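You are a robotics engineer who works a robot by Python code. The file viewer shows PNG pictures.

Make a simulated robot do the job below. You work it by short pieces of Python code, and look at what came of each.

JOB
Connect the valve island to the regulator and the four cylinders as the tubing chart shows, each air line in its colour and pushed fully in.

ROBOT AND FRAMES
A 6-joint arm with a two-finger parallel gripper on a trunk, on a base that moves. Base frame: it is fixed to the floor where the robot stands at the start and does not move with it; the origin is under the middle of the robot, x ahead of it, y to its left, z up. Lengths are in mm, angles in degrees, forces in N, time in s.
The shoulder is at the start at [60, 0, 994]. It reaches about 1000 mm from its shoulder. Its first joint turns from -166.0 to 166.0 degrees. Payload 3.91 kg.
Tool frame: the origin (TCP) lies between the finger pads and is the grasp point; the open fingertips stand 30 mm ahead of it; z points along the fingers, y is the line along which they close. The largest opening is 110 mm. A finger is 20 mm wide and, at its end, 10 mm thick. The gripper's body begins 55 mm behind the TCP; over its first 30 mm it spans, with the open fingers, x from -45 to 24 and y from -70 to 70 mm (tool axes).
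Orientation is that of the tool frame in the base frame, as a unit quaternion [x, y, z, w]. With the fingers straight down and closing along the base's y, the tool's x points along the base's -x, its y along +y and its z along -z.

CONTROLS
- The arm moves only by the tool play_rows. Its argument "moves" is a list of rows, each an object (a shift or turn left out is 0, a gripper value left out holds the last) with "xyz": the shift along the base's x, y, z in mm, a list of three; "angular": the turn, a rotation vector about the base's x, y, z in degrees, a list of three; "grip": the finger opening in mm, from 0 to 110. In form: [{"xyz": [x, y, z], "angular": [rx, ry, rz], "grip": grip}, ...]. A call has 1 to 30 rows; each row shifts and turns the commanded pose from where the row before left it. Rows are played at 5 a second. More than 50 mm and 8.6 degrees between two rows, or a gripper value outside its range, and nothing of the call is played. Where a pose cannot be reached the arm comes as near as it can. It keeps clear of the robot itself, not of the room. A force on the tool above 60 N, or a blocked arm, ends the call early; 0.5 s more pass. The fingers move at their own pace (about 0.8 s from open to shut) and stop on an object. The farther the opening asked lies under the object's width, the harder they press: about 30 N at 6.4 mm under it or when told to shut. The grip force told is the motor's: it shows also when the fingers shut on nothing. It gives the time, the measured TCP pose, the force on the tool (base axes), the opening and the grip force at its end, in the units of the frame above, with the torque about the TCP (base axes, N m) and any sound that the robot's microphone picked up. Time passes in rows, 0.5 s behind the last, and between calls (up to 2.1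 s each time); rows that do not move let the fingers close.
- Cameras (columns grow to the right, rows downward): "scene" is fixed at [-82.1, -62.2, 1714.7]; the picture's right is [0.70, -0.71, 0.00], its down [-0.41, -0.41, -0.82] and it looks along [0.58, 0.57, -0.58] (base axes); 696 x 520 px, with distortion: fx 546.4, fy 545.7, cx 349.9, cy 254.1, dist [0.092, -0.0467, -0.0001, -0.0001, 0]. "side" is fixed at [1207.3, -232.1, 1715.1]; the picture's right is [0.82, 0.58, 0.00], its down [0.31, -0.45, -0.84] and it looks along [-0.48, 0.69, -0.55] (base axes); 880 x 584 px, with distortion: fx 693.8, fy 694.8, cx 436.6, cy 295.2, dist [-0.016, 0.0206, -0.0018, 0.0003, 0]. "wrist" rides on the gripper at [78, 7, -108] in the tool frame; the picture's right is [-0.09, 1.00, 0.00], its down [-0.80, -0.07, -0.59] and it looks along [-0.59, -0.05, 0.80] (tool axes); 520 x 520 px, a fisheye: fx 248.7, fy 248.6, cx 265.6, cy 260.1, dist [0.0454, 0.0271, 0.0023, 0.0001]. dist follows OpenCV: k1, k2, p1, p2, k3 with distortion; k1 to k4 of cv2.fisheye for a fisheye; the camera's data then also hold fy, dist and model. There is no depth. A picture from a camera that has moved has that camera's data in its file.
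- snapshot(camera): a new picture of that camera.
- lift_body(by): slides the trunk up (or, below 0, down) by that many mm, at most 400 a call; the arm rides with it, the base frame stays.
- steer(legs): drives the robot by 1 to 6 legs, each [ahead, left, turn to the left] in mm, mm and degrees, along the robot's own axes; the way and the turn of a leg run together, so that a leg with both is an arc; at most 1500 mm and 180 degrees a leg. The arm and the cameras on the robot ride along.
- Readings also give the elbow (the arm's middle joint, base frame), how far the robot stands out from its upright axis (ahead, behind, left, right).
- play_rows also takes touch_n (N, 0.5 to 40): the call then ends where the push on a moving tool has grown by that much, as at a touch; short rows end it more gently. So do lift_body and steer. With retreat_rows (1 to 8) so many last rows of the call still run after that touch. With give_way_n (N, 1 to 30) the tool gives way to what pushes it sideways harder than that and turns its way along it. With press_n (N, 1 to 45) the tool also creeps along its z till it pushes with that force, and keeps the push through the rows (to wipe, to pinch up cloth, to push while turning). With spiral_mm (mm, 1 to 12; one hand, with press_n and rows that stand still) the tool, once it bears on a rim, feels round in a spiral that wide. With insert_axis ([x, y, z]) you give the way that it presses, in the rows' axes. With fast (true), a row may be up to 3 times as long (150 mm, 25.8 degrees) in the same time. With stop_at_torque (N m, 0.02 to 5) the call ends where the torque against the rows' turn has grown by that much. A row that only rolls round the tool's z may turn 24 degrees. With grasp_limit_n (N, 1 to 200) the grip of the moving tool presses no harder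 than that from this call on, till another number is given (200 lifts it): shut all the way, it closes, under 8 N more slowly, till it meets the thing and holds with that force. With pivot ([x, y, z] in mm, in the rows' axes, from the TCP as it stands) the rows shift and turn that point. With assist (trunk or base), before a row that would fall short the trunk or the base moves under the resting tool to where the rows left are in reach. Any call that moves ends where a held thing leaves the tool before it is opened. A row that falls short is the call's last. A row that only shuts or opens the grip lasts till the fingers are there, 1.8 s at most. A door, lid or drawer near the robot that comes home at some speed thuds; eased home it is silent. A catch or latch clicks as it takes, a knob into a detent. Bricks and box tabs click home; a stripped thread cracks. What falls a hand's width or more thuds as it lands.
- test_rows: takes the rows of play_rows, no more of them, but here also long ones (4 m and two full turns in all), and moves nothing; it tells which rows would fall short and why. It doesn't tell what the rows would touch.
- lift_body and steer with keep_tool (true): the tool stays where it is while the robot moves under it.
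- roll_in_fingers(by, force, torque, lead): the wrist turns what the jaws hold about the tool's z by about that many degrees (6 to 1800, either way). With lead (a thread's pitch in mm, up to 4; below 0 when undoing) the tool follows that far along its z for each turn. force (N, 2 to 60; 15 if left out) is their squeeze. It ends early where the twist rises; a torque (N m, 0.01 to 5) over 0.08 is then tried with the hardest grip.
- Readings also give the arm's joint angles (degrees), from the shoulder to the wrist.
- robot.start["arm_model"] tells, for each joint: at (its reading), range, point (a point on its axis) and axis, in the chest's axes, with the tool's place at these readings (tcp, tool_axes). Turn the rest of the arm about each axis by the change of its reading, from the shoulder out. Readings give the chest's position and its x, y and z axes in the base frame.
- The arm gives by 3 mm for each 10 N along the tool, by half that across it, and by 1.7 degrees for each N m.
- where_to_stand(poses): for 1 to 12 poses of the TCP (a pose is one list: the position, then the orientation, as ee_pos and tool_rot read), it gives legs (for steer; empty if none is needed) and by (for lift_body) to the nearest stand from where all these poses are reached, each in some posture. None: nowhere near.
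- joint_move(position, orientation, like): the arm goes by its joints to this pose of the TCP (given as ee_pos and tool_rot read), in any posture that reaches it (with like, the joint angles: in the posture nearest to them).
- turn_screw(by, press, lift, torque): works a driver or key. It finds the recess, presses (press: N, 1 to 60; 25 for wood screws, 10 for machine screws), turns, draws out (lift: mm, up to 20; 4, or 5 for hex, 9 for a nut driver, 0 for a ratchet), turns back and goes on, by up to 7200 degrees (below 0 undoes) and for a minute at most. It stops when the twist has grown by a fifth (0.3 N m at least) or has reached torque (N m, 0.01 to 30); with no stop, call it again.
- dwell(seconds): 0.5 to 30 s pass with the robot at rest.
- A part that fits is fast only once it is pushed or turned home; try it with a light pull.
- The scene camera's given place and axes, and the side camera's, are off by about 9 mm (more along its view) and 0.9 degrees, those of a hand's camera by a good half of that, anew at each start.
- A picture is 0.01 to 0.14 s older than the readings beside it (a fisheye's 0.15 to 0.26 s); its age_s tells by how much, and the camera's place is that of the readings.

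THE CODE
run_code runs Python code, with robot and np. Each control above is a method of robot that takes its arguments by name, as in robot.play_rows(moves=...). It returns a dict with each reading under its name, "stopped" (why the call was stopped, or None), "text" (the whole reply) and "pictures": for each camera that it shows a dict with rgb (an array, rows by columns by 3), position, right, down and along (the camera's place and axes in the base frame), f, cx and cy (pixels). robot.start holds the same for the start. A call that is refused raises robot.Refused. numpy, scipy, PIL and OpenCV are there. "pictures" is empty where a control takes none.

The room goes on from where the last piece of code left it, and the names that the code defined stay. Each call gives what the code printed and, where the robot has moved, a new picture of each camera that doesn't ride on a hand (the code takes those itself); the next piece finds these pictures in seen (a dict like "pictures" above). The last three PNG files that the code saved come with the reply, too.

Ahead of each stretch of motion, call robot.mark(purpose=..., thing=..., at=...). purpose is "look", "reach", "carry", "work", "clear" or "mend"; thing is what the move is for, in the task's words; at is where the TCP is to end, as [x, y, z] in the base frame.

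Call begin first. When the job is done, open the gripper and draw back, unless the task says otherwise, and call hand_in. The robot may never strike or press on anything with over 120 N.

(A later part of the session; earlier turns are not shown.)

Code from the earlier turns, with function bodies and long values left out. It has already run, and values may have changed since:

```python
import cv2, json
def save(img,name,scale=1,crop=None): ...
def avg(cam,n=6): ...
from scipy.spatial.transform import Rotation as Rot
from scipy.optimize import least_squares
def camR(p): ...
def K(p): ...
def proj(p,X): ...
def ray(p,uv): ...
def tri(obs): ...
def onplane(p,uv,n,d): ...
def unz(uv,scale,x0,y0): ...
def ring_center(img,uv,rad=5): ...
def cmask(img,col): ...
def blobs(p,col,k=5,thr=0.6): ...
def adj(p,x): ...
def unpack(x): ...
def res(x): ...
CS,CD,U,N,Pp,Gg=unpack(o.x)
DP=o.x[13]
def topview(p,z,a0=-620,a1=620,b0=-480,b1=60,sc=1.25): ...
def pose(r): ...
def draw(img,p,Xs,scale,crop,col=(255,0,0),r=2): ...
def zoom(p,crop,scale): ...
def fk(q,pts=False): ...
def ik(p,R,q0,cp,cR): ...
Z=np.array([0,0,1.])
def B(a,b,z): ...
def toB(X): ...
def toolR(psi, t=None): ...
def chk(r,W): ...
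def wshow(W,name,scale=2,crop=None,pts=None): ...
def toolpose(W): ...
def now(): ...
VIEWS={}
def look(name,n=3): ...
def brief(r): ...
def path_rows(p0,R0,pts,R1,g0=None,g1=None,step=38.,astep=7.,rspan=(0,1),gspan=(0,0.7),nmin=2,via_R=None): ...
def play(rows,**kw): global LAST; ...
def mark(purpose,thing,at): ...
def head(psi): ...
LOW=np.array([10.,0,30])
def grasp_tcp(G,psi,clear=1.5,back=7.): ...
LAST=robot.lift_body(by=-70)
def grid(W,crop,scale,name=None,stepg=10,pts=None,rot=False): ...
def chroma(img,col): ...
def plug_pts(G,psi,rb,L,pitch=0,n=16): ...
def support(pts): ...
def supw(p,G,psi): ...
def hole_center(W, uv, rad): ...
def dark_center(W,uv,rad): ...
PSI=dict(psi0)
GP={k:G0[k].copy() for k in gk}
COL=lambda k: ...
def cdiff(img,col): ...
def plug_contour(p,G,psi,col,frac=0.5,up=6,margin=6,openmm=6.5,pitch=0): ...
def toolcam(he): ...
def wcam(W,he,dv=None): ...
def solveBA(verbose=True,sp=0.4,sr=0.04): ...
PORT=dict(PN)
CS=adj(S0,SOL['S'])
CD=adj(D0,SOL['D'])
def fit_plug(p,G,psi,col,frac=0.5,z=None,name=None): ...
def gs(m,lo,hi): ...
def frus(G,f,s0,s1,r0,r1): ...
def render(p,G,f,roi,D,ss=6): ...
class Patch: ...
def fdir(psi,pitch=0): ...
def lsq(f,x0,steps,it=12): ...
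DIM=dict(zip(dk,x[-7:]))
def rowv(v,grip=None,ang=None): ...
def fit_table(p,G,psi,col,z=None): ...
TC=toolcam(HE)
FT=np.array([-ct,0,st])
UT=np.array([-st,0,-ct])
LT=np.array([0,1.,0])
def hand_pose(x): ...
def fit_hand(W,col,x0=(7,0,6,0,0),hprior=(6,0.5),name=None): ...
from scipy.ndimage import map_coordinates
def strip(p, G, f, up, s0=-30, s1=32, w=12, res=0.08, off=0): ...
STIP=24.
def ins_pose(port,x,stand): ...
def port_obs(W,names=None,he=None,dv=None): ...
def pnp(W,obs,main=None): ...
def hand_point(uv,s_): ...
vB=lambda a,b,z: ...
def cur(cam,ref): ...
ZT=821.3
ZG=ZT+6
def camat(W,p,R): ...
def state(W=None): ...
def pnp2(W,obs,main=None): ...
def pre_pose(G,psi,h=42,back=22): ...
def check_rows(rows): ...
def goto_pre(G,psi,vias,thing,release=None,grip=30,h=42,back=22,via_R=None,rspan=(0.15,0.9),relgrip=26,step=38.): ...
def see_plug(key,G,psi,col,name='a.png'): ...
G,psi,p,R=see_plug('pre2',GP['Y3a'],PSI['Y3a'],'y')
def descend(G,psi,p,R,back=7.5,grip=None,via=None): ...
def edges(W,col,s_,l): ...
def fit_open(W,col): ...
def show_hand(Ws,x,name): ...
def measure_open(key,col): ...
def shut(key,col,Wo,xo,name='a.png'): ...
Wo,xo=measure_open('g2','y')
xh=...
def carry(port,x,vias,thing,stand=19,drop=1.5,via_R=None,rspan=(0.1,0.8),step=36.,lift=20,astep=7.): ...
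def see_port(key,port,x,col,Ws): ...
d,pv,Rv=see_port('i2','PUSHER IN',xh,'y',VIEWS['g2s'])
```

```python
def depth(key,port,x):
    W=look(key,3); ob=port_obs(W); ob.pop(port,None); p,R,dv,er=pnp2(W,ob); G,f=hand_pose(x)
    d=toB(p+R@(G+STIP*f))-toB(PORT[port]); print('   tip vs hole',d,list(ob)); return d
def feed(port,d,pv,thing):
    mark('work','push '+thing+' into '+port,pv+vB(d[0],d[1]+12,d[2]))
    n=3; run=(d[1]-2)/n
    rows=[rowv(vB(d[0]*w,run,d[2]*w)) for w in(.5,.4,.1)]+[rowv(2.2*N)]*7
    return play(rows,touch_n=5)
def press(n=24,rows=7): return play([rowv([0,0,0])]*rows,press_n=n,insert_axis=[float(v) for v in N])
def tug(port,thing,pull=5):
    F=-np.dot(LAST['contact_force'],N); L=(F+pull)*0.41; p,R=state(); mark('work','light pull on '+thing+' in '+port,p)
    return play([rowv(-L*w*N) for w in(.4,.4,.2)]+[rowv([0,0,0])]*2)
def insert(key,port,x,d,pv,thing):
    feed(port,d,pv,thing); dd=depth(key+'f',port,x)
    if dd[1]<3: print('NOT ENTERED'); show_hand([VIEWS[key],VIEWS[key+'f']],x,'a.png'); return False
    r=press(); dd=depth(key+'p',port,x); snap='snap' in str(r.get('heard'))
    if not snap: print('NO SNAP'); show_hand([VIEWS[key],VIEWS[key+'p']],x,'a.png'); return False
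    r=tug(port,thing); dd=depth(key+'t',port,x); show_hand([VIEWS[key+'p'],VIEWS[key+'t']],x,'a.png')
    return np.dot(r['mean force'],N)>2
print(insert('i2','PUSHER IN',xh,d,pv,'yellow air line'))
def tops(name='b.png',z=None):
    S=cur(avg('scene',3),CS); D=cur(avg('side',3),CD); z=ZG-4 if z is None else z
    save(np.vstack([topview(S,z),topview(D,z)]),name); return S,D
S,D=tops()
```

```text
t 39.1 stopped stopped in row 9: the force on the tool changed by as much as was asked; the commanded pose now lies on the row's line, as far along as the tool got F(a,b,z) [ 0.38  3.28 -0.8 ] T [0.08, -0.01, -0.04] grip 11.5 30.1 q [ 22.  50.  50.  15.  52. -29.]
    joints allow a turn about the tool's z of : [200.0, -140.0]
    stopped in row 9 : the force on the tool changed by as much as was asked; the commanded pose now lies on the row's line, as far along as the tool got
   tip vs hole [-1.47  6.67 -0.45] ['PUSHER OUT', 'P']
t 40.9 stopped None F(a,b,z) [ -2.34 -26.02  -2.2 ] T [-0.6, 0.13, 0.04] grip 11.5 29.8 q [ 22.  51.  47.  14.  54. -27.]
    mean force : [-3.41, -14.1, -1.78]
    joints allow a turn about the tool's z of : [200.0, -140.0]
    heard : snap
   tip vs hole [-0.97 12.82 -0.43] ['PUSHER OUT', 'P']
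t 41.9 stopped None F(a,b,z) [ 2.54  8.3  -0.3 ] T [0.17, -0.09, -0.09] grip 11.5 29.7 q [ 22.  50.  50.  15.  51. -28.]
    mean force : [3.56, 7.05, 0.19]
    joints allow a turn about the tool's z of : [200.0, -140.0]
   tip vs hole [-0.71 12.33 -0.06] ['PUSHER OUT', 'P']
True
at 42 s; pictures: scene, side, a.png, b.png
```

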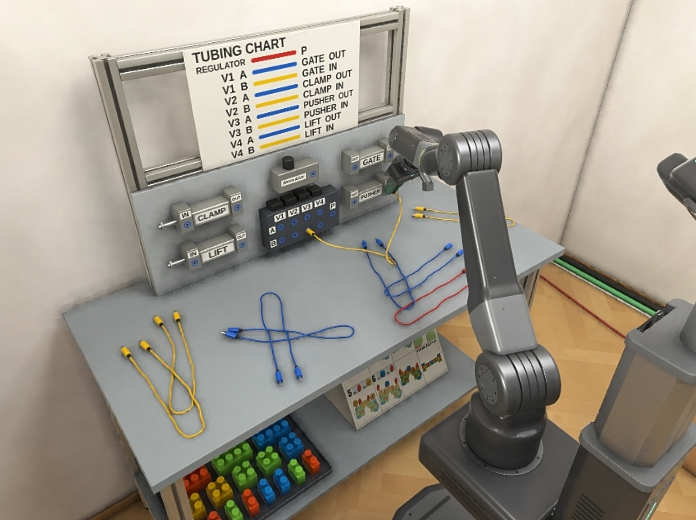

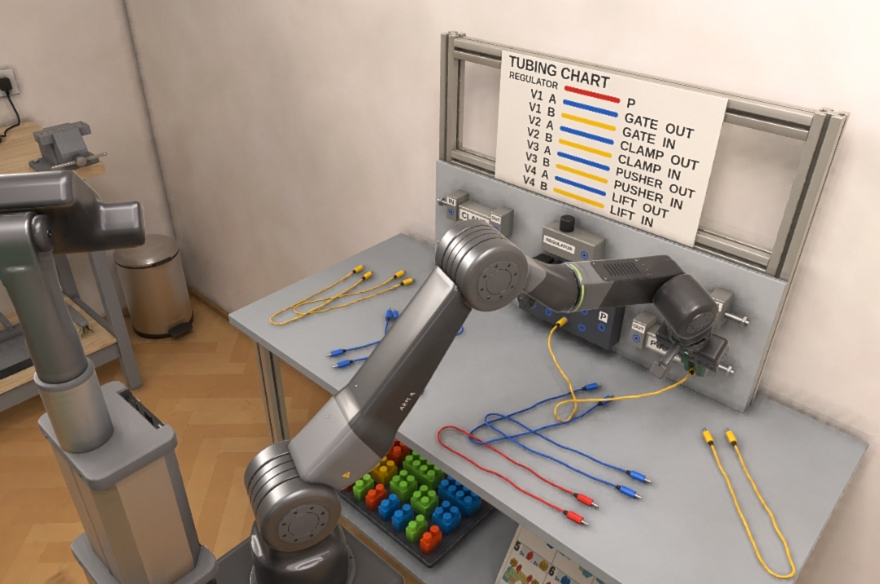

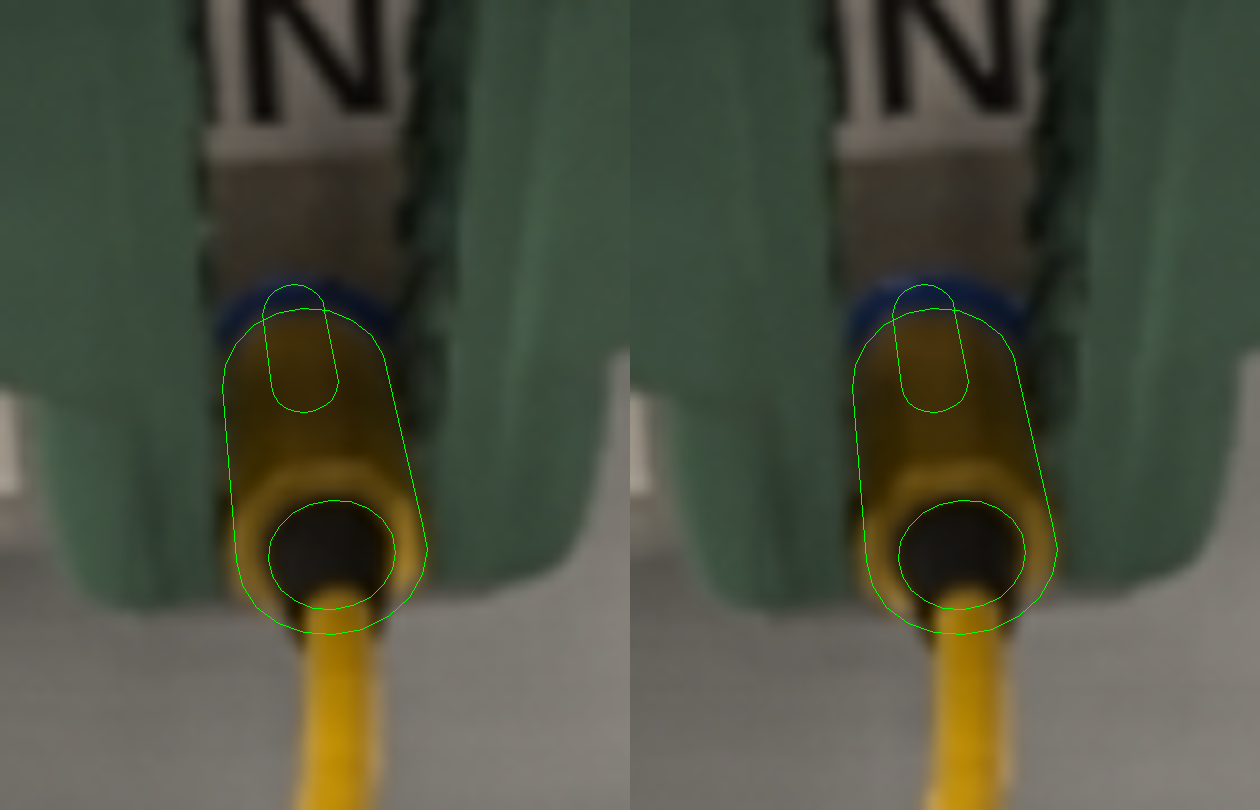

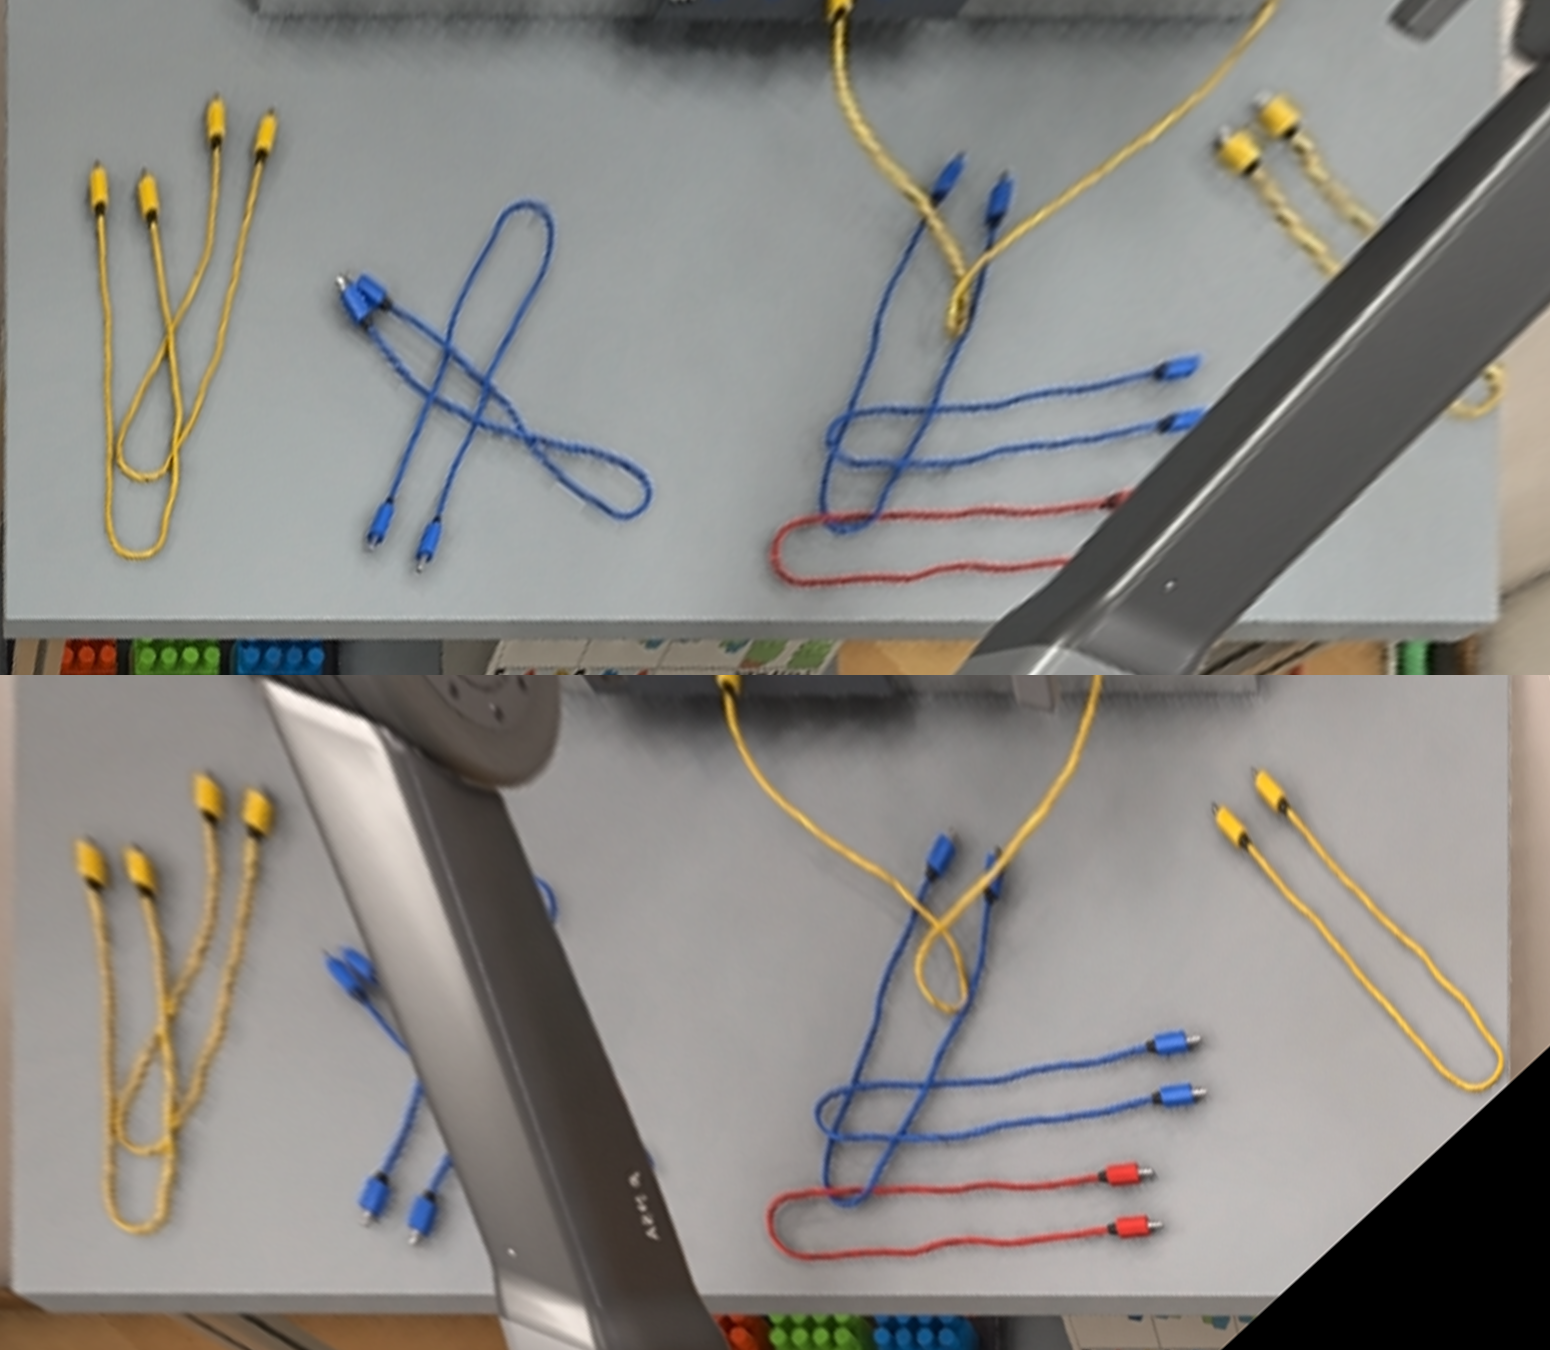

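```python
goto_pre(GP['Y2b'],PSI['Y2b'],[(200,-95,965),(-60,-125,975),(-330,-105,915)],'yellow air line for V4 B',release='yellow air line in PUSHER IN',relgrip=28,grip=28,step=48)
G,psi,p,R=see_plug('pre3',GP['Y2b'],PSI['Y2b'],'y')
wshow(VIEWS['pre3'],'b.png',3,(0,0,520,360))
```

```text
t 43.8 stopped None F(a,b,z) [ 0.23  0.53 -1.  ] T [0.02, 0.05, -0.02] grip 27.4 0.1 q [ 22.  50.  49.  15.  51. -28.]
    mean force : [-0.45, -0.33, 0.33]
    joints allow a turn about the tool's z of : [200.0, -140.0]
t 48.6 stopped None F(a,b,z) [-0.3   0.77  0.4 ] T [0.0, 0.02, 0.04] grip 27.4 0.1 q [-45.  56.  53. -32.  56.  72.]
    joints allow a turn about the tool's z of : [100.0, -240.0]
ports [] [0. 0. 0. 0. 0. 0.] plug [-409.09  -53.88  827.3 ] -12.2 err 0.024 moved [ 0.2   0.28 -0.49]
at 49 s; pictures: scene, side, a.png, b.png
```

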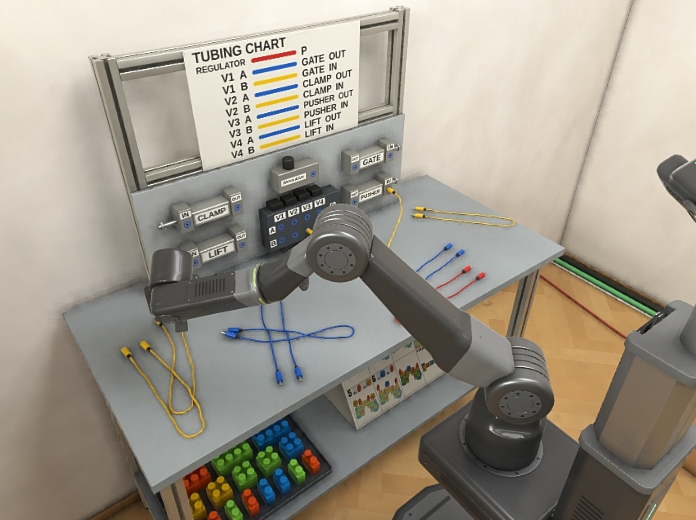

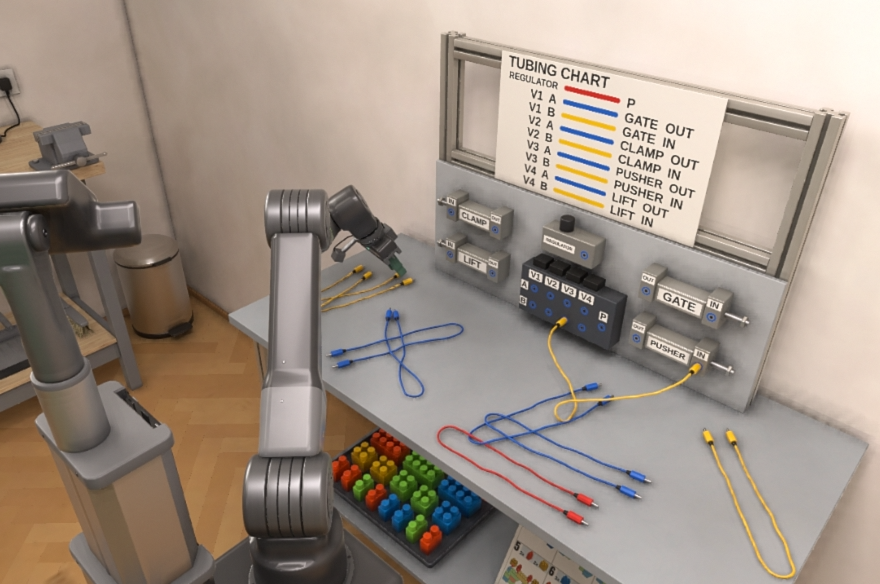

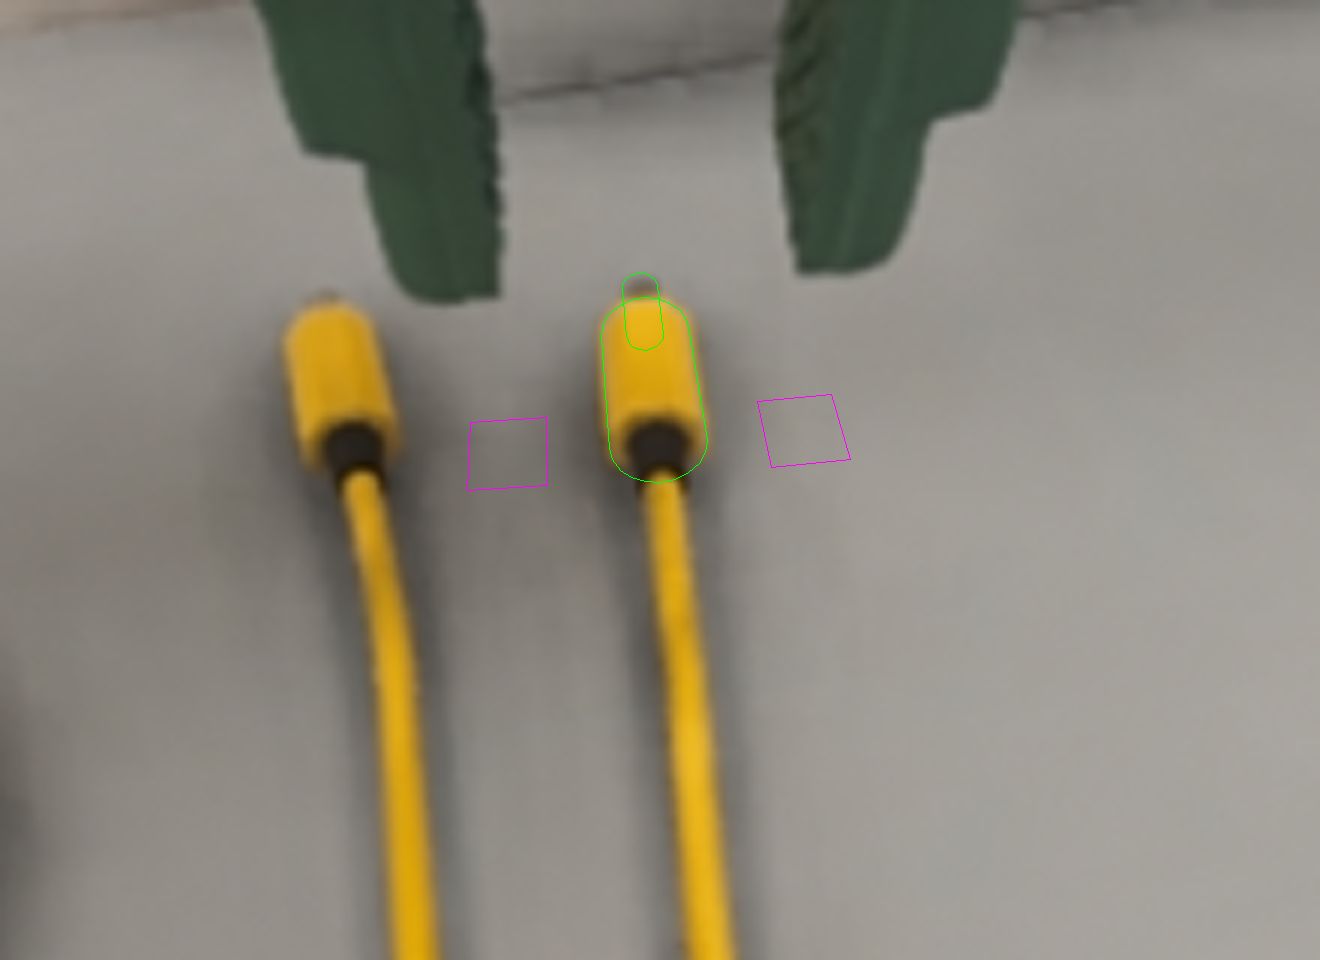

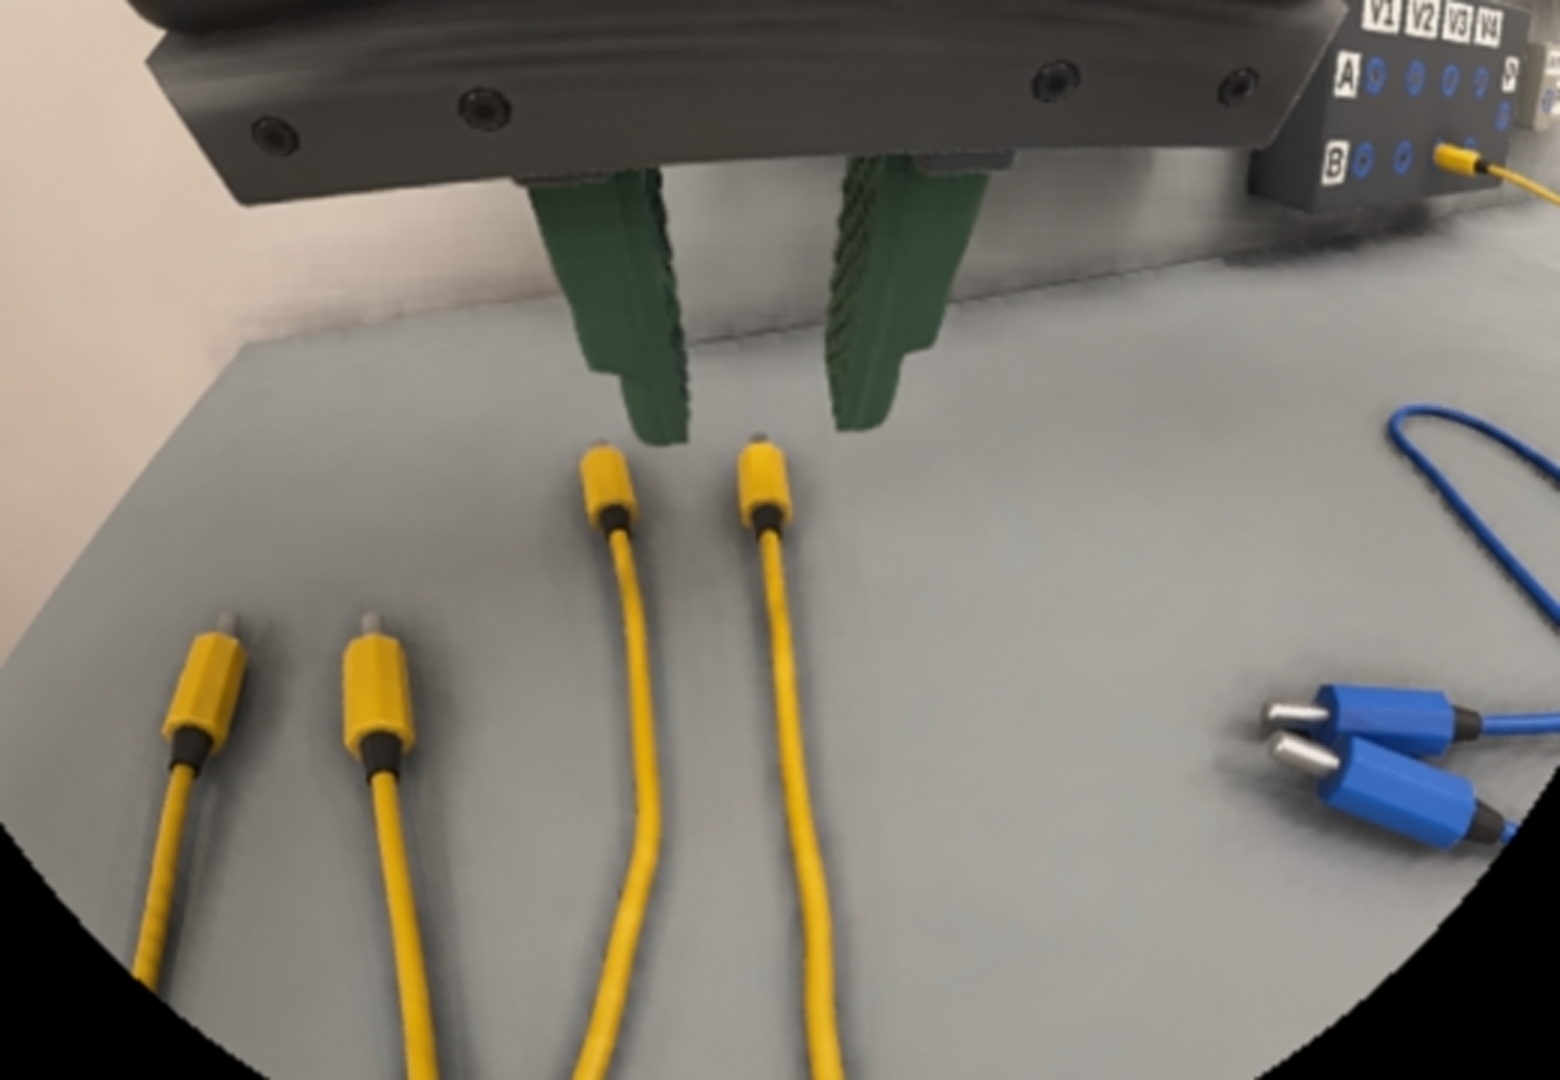

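```python
def grab(key,G,psi,p,R,col,back=7.5,**kw):
    r=descend(G,psi,p,R,back=back,**kw); Wo,xo=measure_open(key,col); pz,Rz=state(Wo); z=(pz+Rz@LOW)[2]
    if 5.6<xo[0]<10.8 and abs(xo[1])<4 and r['stopped'] and abs(z-ZT)<2.2: return shut(key,col,Wo,xo)
    print('NOT SHUT'); show_hand([Wo],[xo[0],xo[1],6,xo[2],0],'a.png'); wshow(Wo,'b.png',3,(0,0,520,360))
xh=grab('g3',G,psi,p,R,'y')
```

```text
t 52.2 stopped stopped in row 11: the force on the tool changed by as much as was asked; the commanded pose now lies on the row's line, as far along as the tool got F(a,b,z) [-0.35 -1.16  1.2 ] T [-0.05, -0.07, -0.02] grip 27.5 0.4 q [-43.  61.  51. -33.  54.  72.]
    joints allow a turn about the tool's z of : [100.0, -240.0]
    stopped in row 11 : the force on the tool changed by as much as was asked; the commanded pose now lies on the row's line, as far along as the tool got
corner z 819.9 open fit s,l,yaw [ 8.17  1.65 -0.51] 0.045
t 53.0 stopped None F(a,b,z) [-0.07 -0.21  1.1 ] T [0.02, 0.0, 0.02] grip 11.5 30.2 q [-43.  61.  51. -33.  54.  72.]
    mean force : [-0.06, -0.17, 1.04]
    joints allow a turn about the tool's z of : [100.0, -240.0]
edges [12.05 10.49] [11.88 10.34] in hand [ 8.17 -0.2   5.84  0.2  -0.05]
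at 53 s; pictures: scene, side, a.png
```

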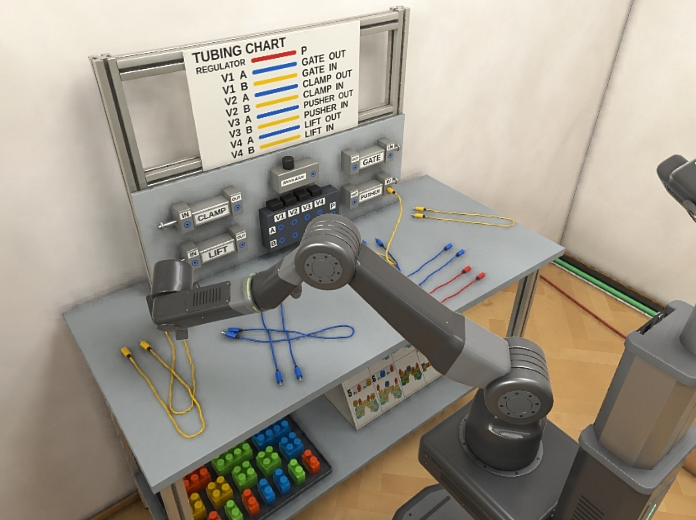

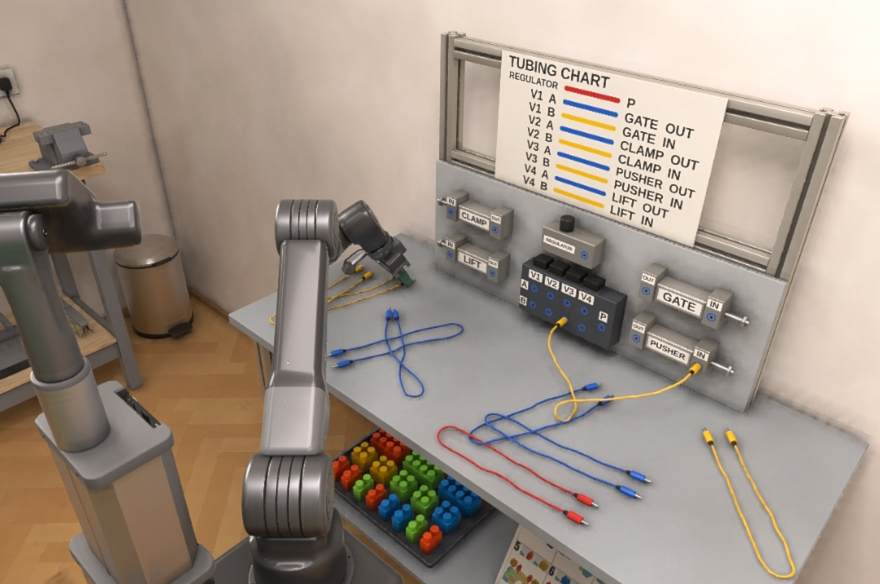

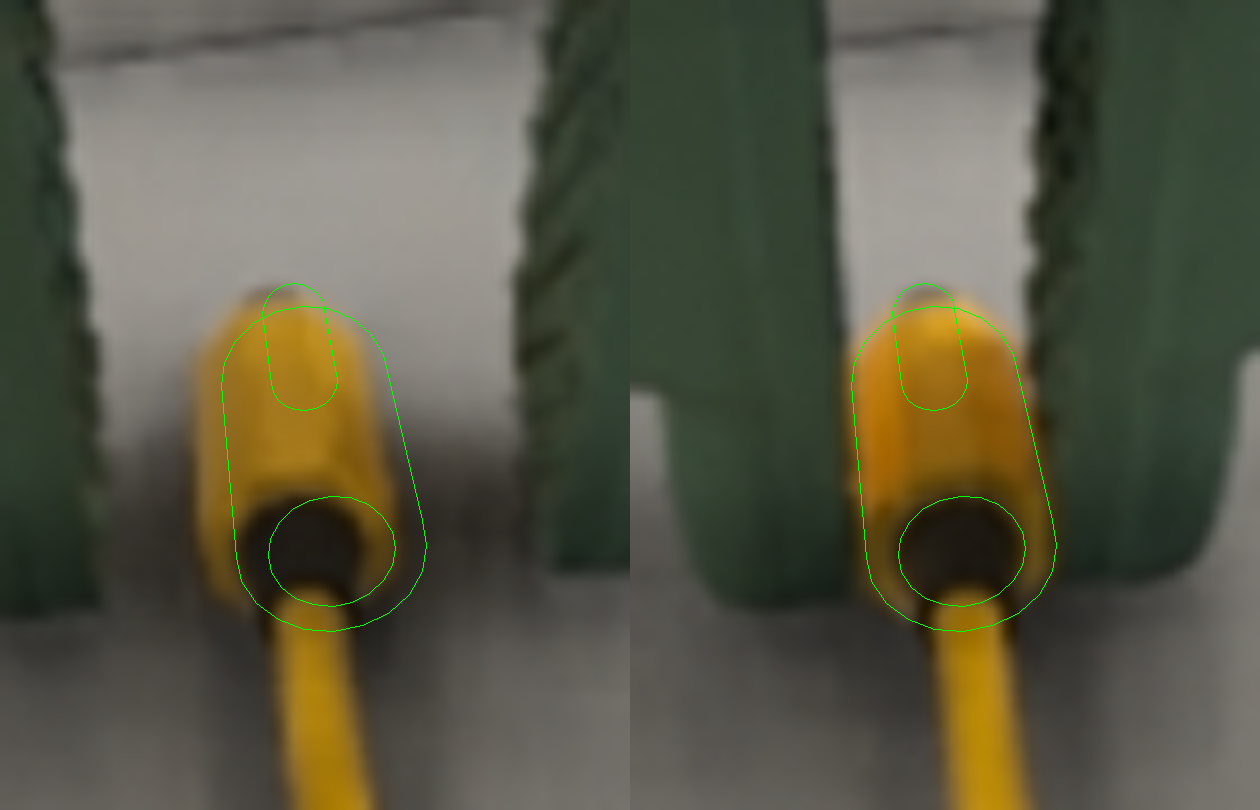

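```python
carry('V4B',xh,[(-385,-90,960),(-290,-115,1095),(-120,-120,1075),(25,-80,945)],'yellow air line',step=40)
d,pv,Rv=see_port('i3','V4B',xh,'y',VIEWS['g3s']); S,D=tops('c.png')
```

```text
t 58.6 stopped None F(a,b,z) [0.44 0.46 0.  ] T [-0.01, 0.01, -0.05] grip 11.5 29.8 q [-2. 40. 76. -2. 31.  4.]
    joints allow a turn about the tool's z of : [170.0, -170.0]
pnp [-0.05 -0.67  1.05  0.01 -0.02  0.03] {'GATE IN': [-0.0, 0.0], 'PUSHER OUT': [0.0, -0.0], 'V1B': [0.2, -0.1], 'V2B': [0.1, -0.0], 'V4B': [-0.0, 0.0]} 
tip to hole [ 1.1  21.31 -0.49] axis yaw,pitch [ 0.41 -0.1 ] edges then/now [11.88 10.34] [12.36  9.93]
at 59 s; pictures: scene, side, a.png, b.png, c.png
```

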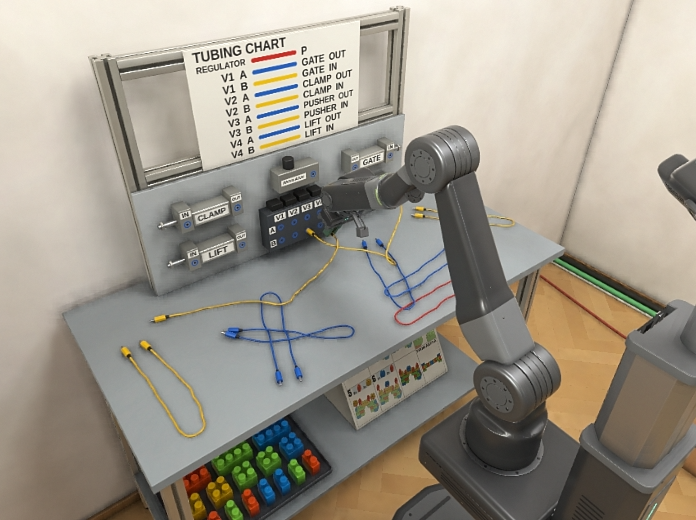

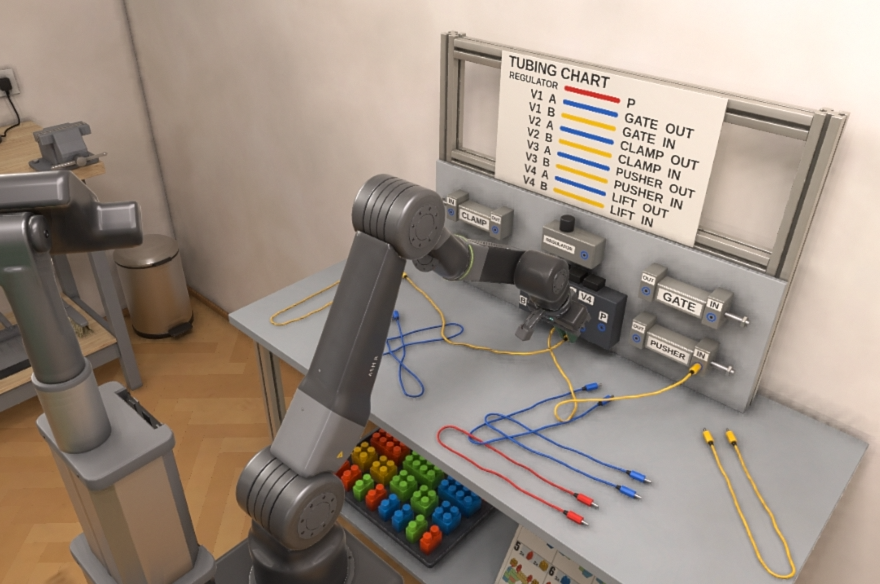

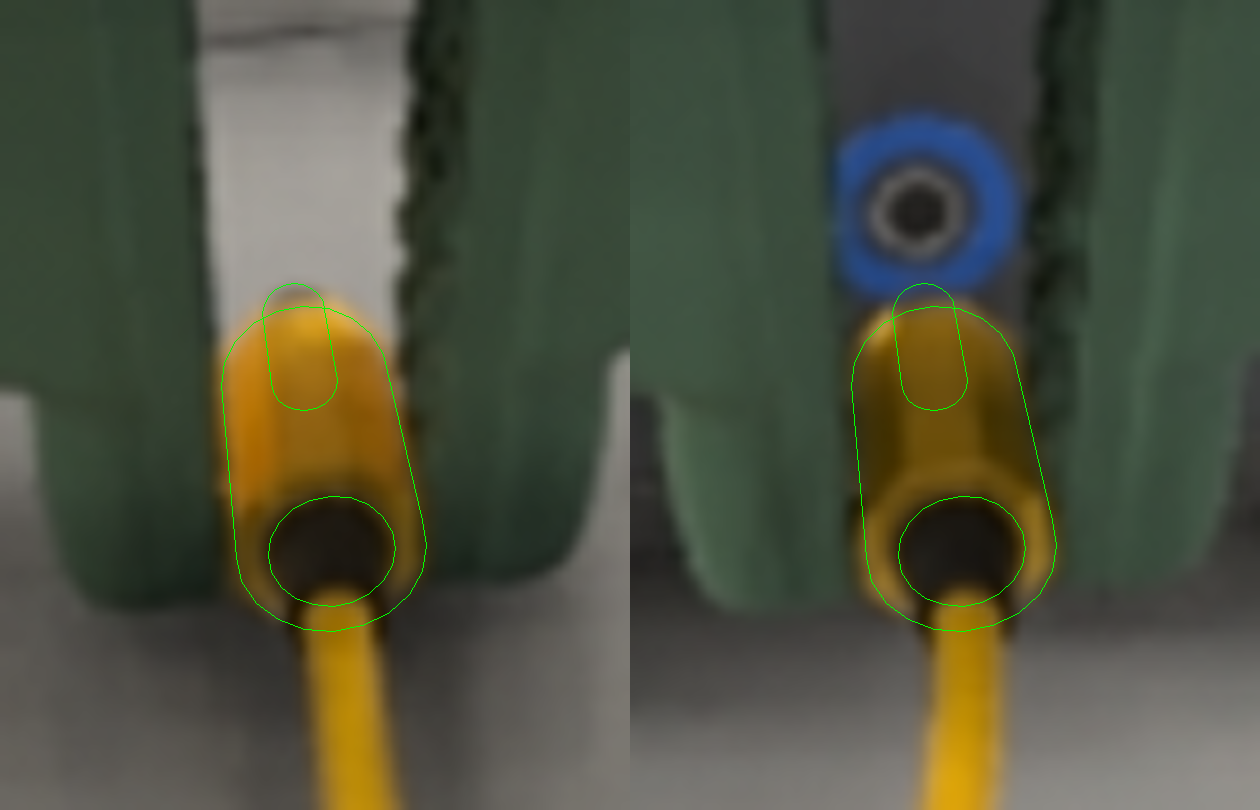

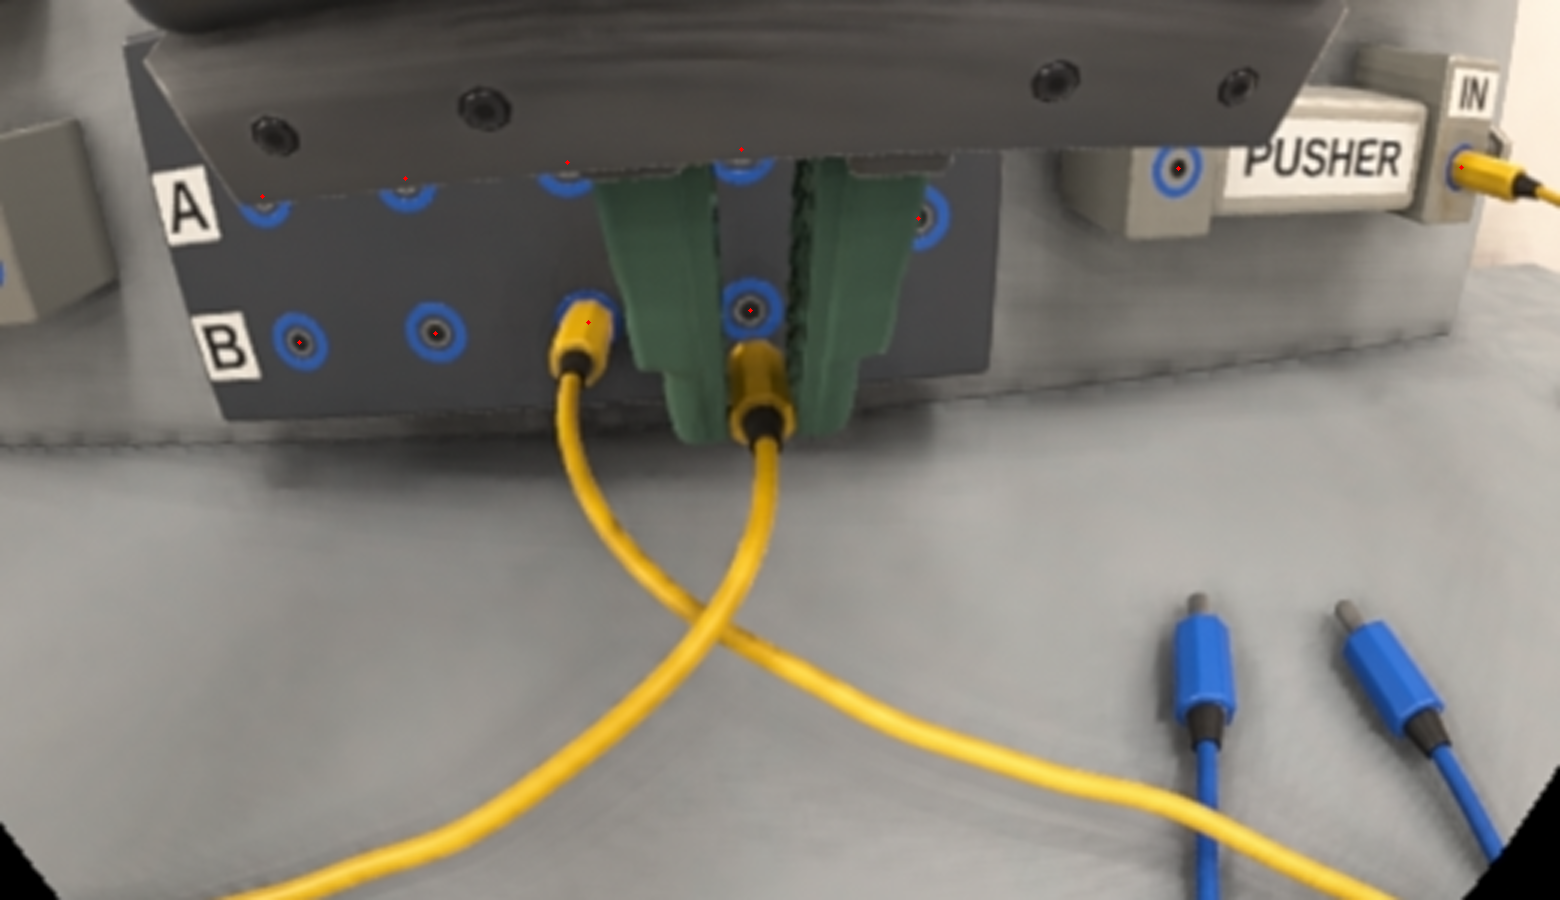

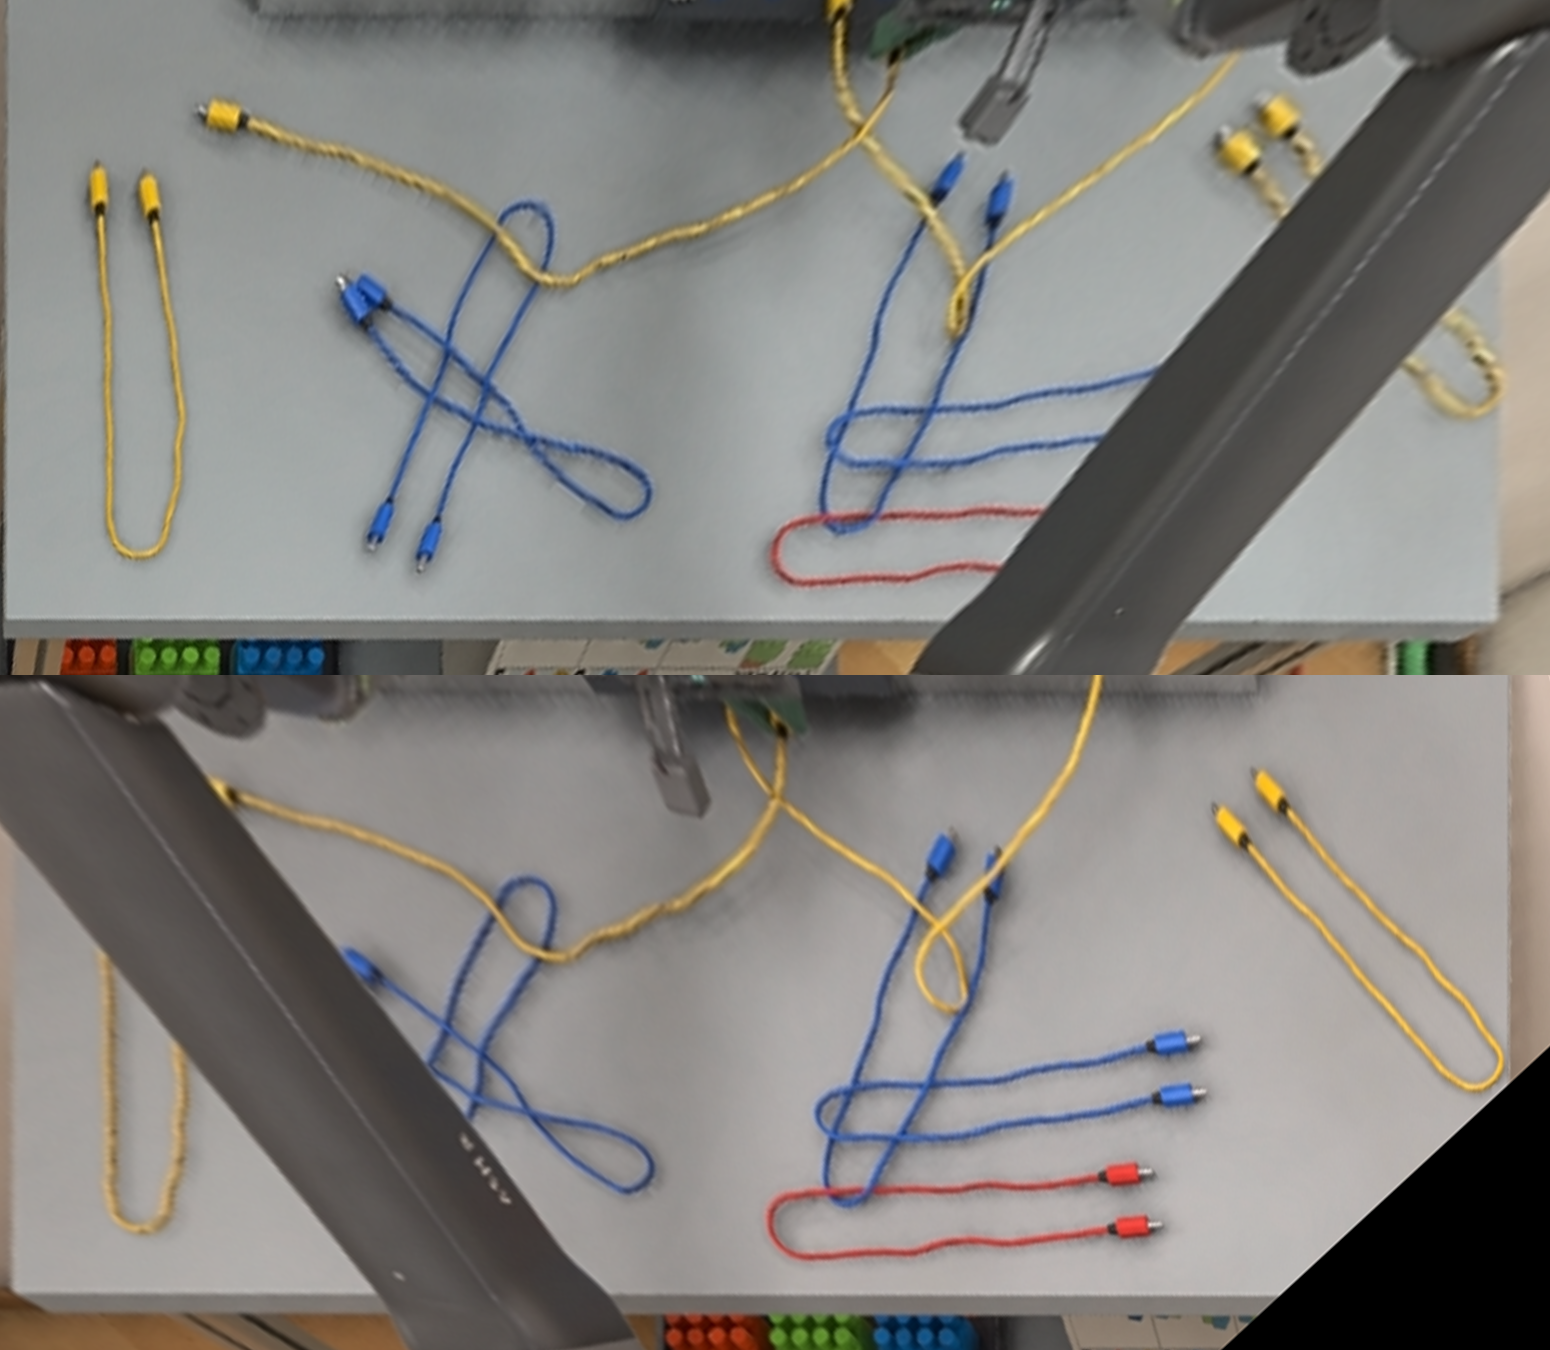

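```python
print(insert('i3','V4B',xh,d,pv,'yellow air line'))
S,D=tops('b.png')
def fit_fixed(c,G,psi,col,sig=1.1):
    D_=dict(DIM); D_['sig']=sig; x=np.array([G[0],G[1],psi])
    for k in range(3):
        pt=Patch(c,np.r_[x[:2],ZG],head(x[2]),col,margin=3); x,rr,sd=lsq(lambda x:pt.res(np.r_[x[:2],ZG],head(x[2]),D_),x,[.8,.8,3])
    return np.r_[x[:2],ZG],float(x[2]),float(rr.std())
G,psi,e=fit_fixed(S,B(-441,-33,ZG),80,'y'); print(toB(G),psi,e)
print('rod tip',toB(tri([(CS,unz((143,676),5,140,130)),(CD,unz((54,293),4,425,170))])[0]))
print('cap corners',toB(onplane(CS,[unz(q,5,140,130) for q in[(232,607),(289,585),(252,704),(304,680)]],N,DP+3.6)))
for xx in (20,24): print('rail',onplane(TC,[(437,292),(470,339),(96,311),(71,358),(515,440),(37,445)],[1,0,0],xx))
```

```text
t 60.7 stopped stopped in row 7: the force on the tool changed by as much as was asked; the commanded pose now lies on the row's line, as far along as the tool got F(a,b,z) [ 0.38 -0.56  0.3 ] T [0.0, 0.0, -0.01] grip 11.5 30.0 q [-1. 43. 72. -2. 33.  4.]
    joints allow a turn about the tool's z of : [170.0, -170.0]
    stopped in row 7 : the force on the tool changed by as much as was asked; the commanded pose now lies on the row's line, as far along as the tool got
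   tip vs hole [ 0.01  0.83 -1.78] ['PUSHER OUT', 'P', 'V1A', 'V2A', 'V3A', 'V1B', 'V2B']
NOT ENTERED
False
[-437.99  -39.09  827.3 ] 76.86371970781009 0.023121051468732577
rod tip [-378.74   24.87  915.93]
cap corners [[-337.85    3.6   953.32]
 [-309.08    3.6   953.99]
 [-337.84    3.6   895.36]
 [-310.57    3.6   897.61]]
rail [[  20.     56.5   -53.52]
 [  20.     57.38  -72.62]
 [  20.    -58.63  -53.25]
 [  20.    -57.68  -72.93]
 [  20.     54.44 -100.09]
 [  20.    -54.4   -99.1 ]]
rail [[  24.     52.75  -57.19]
 [  24.     53.57  -74.86]
 [  24.    -53.82  -56.93]
 [  24.    -52.95  -75.15]
 [  24.     50.84 -100.29]
 [  24.    -49.9   -99.37]]
at 61 s; pictures: scene, side, a.png, b.png
```

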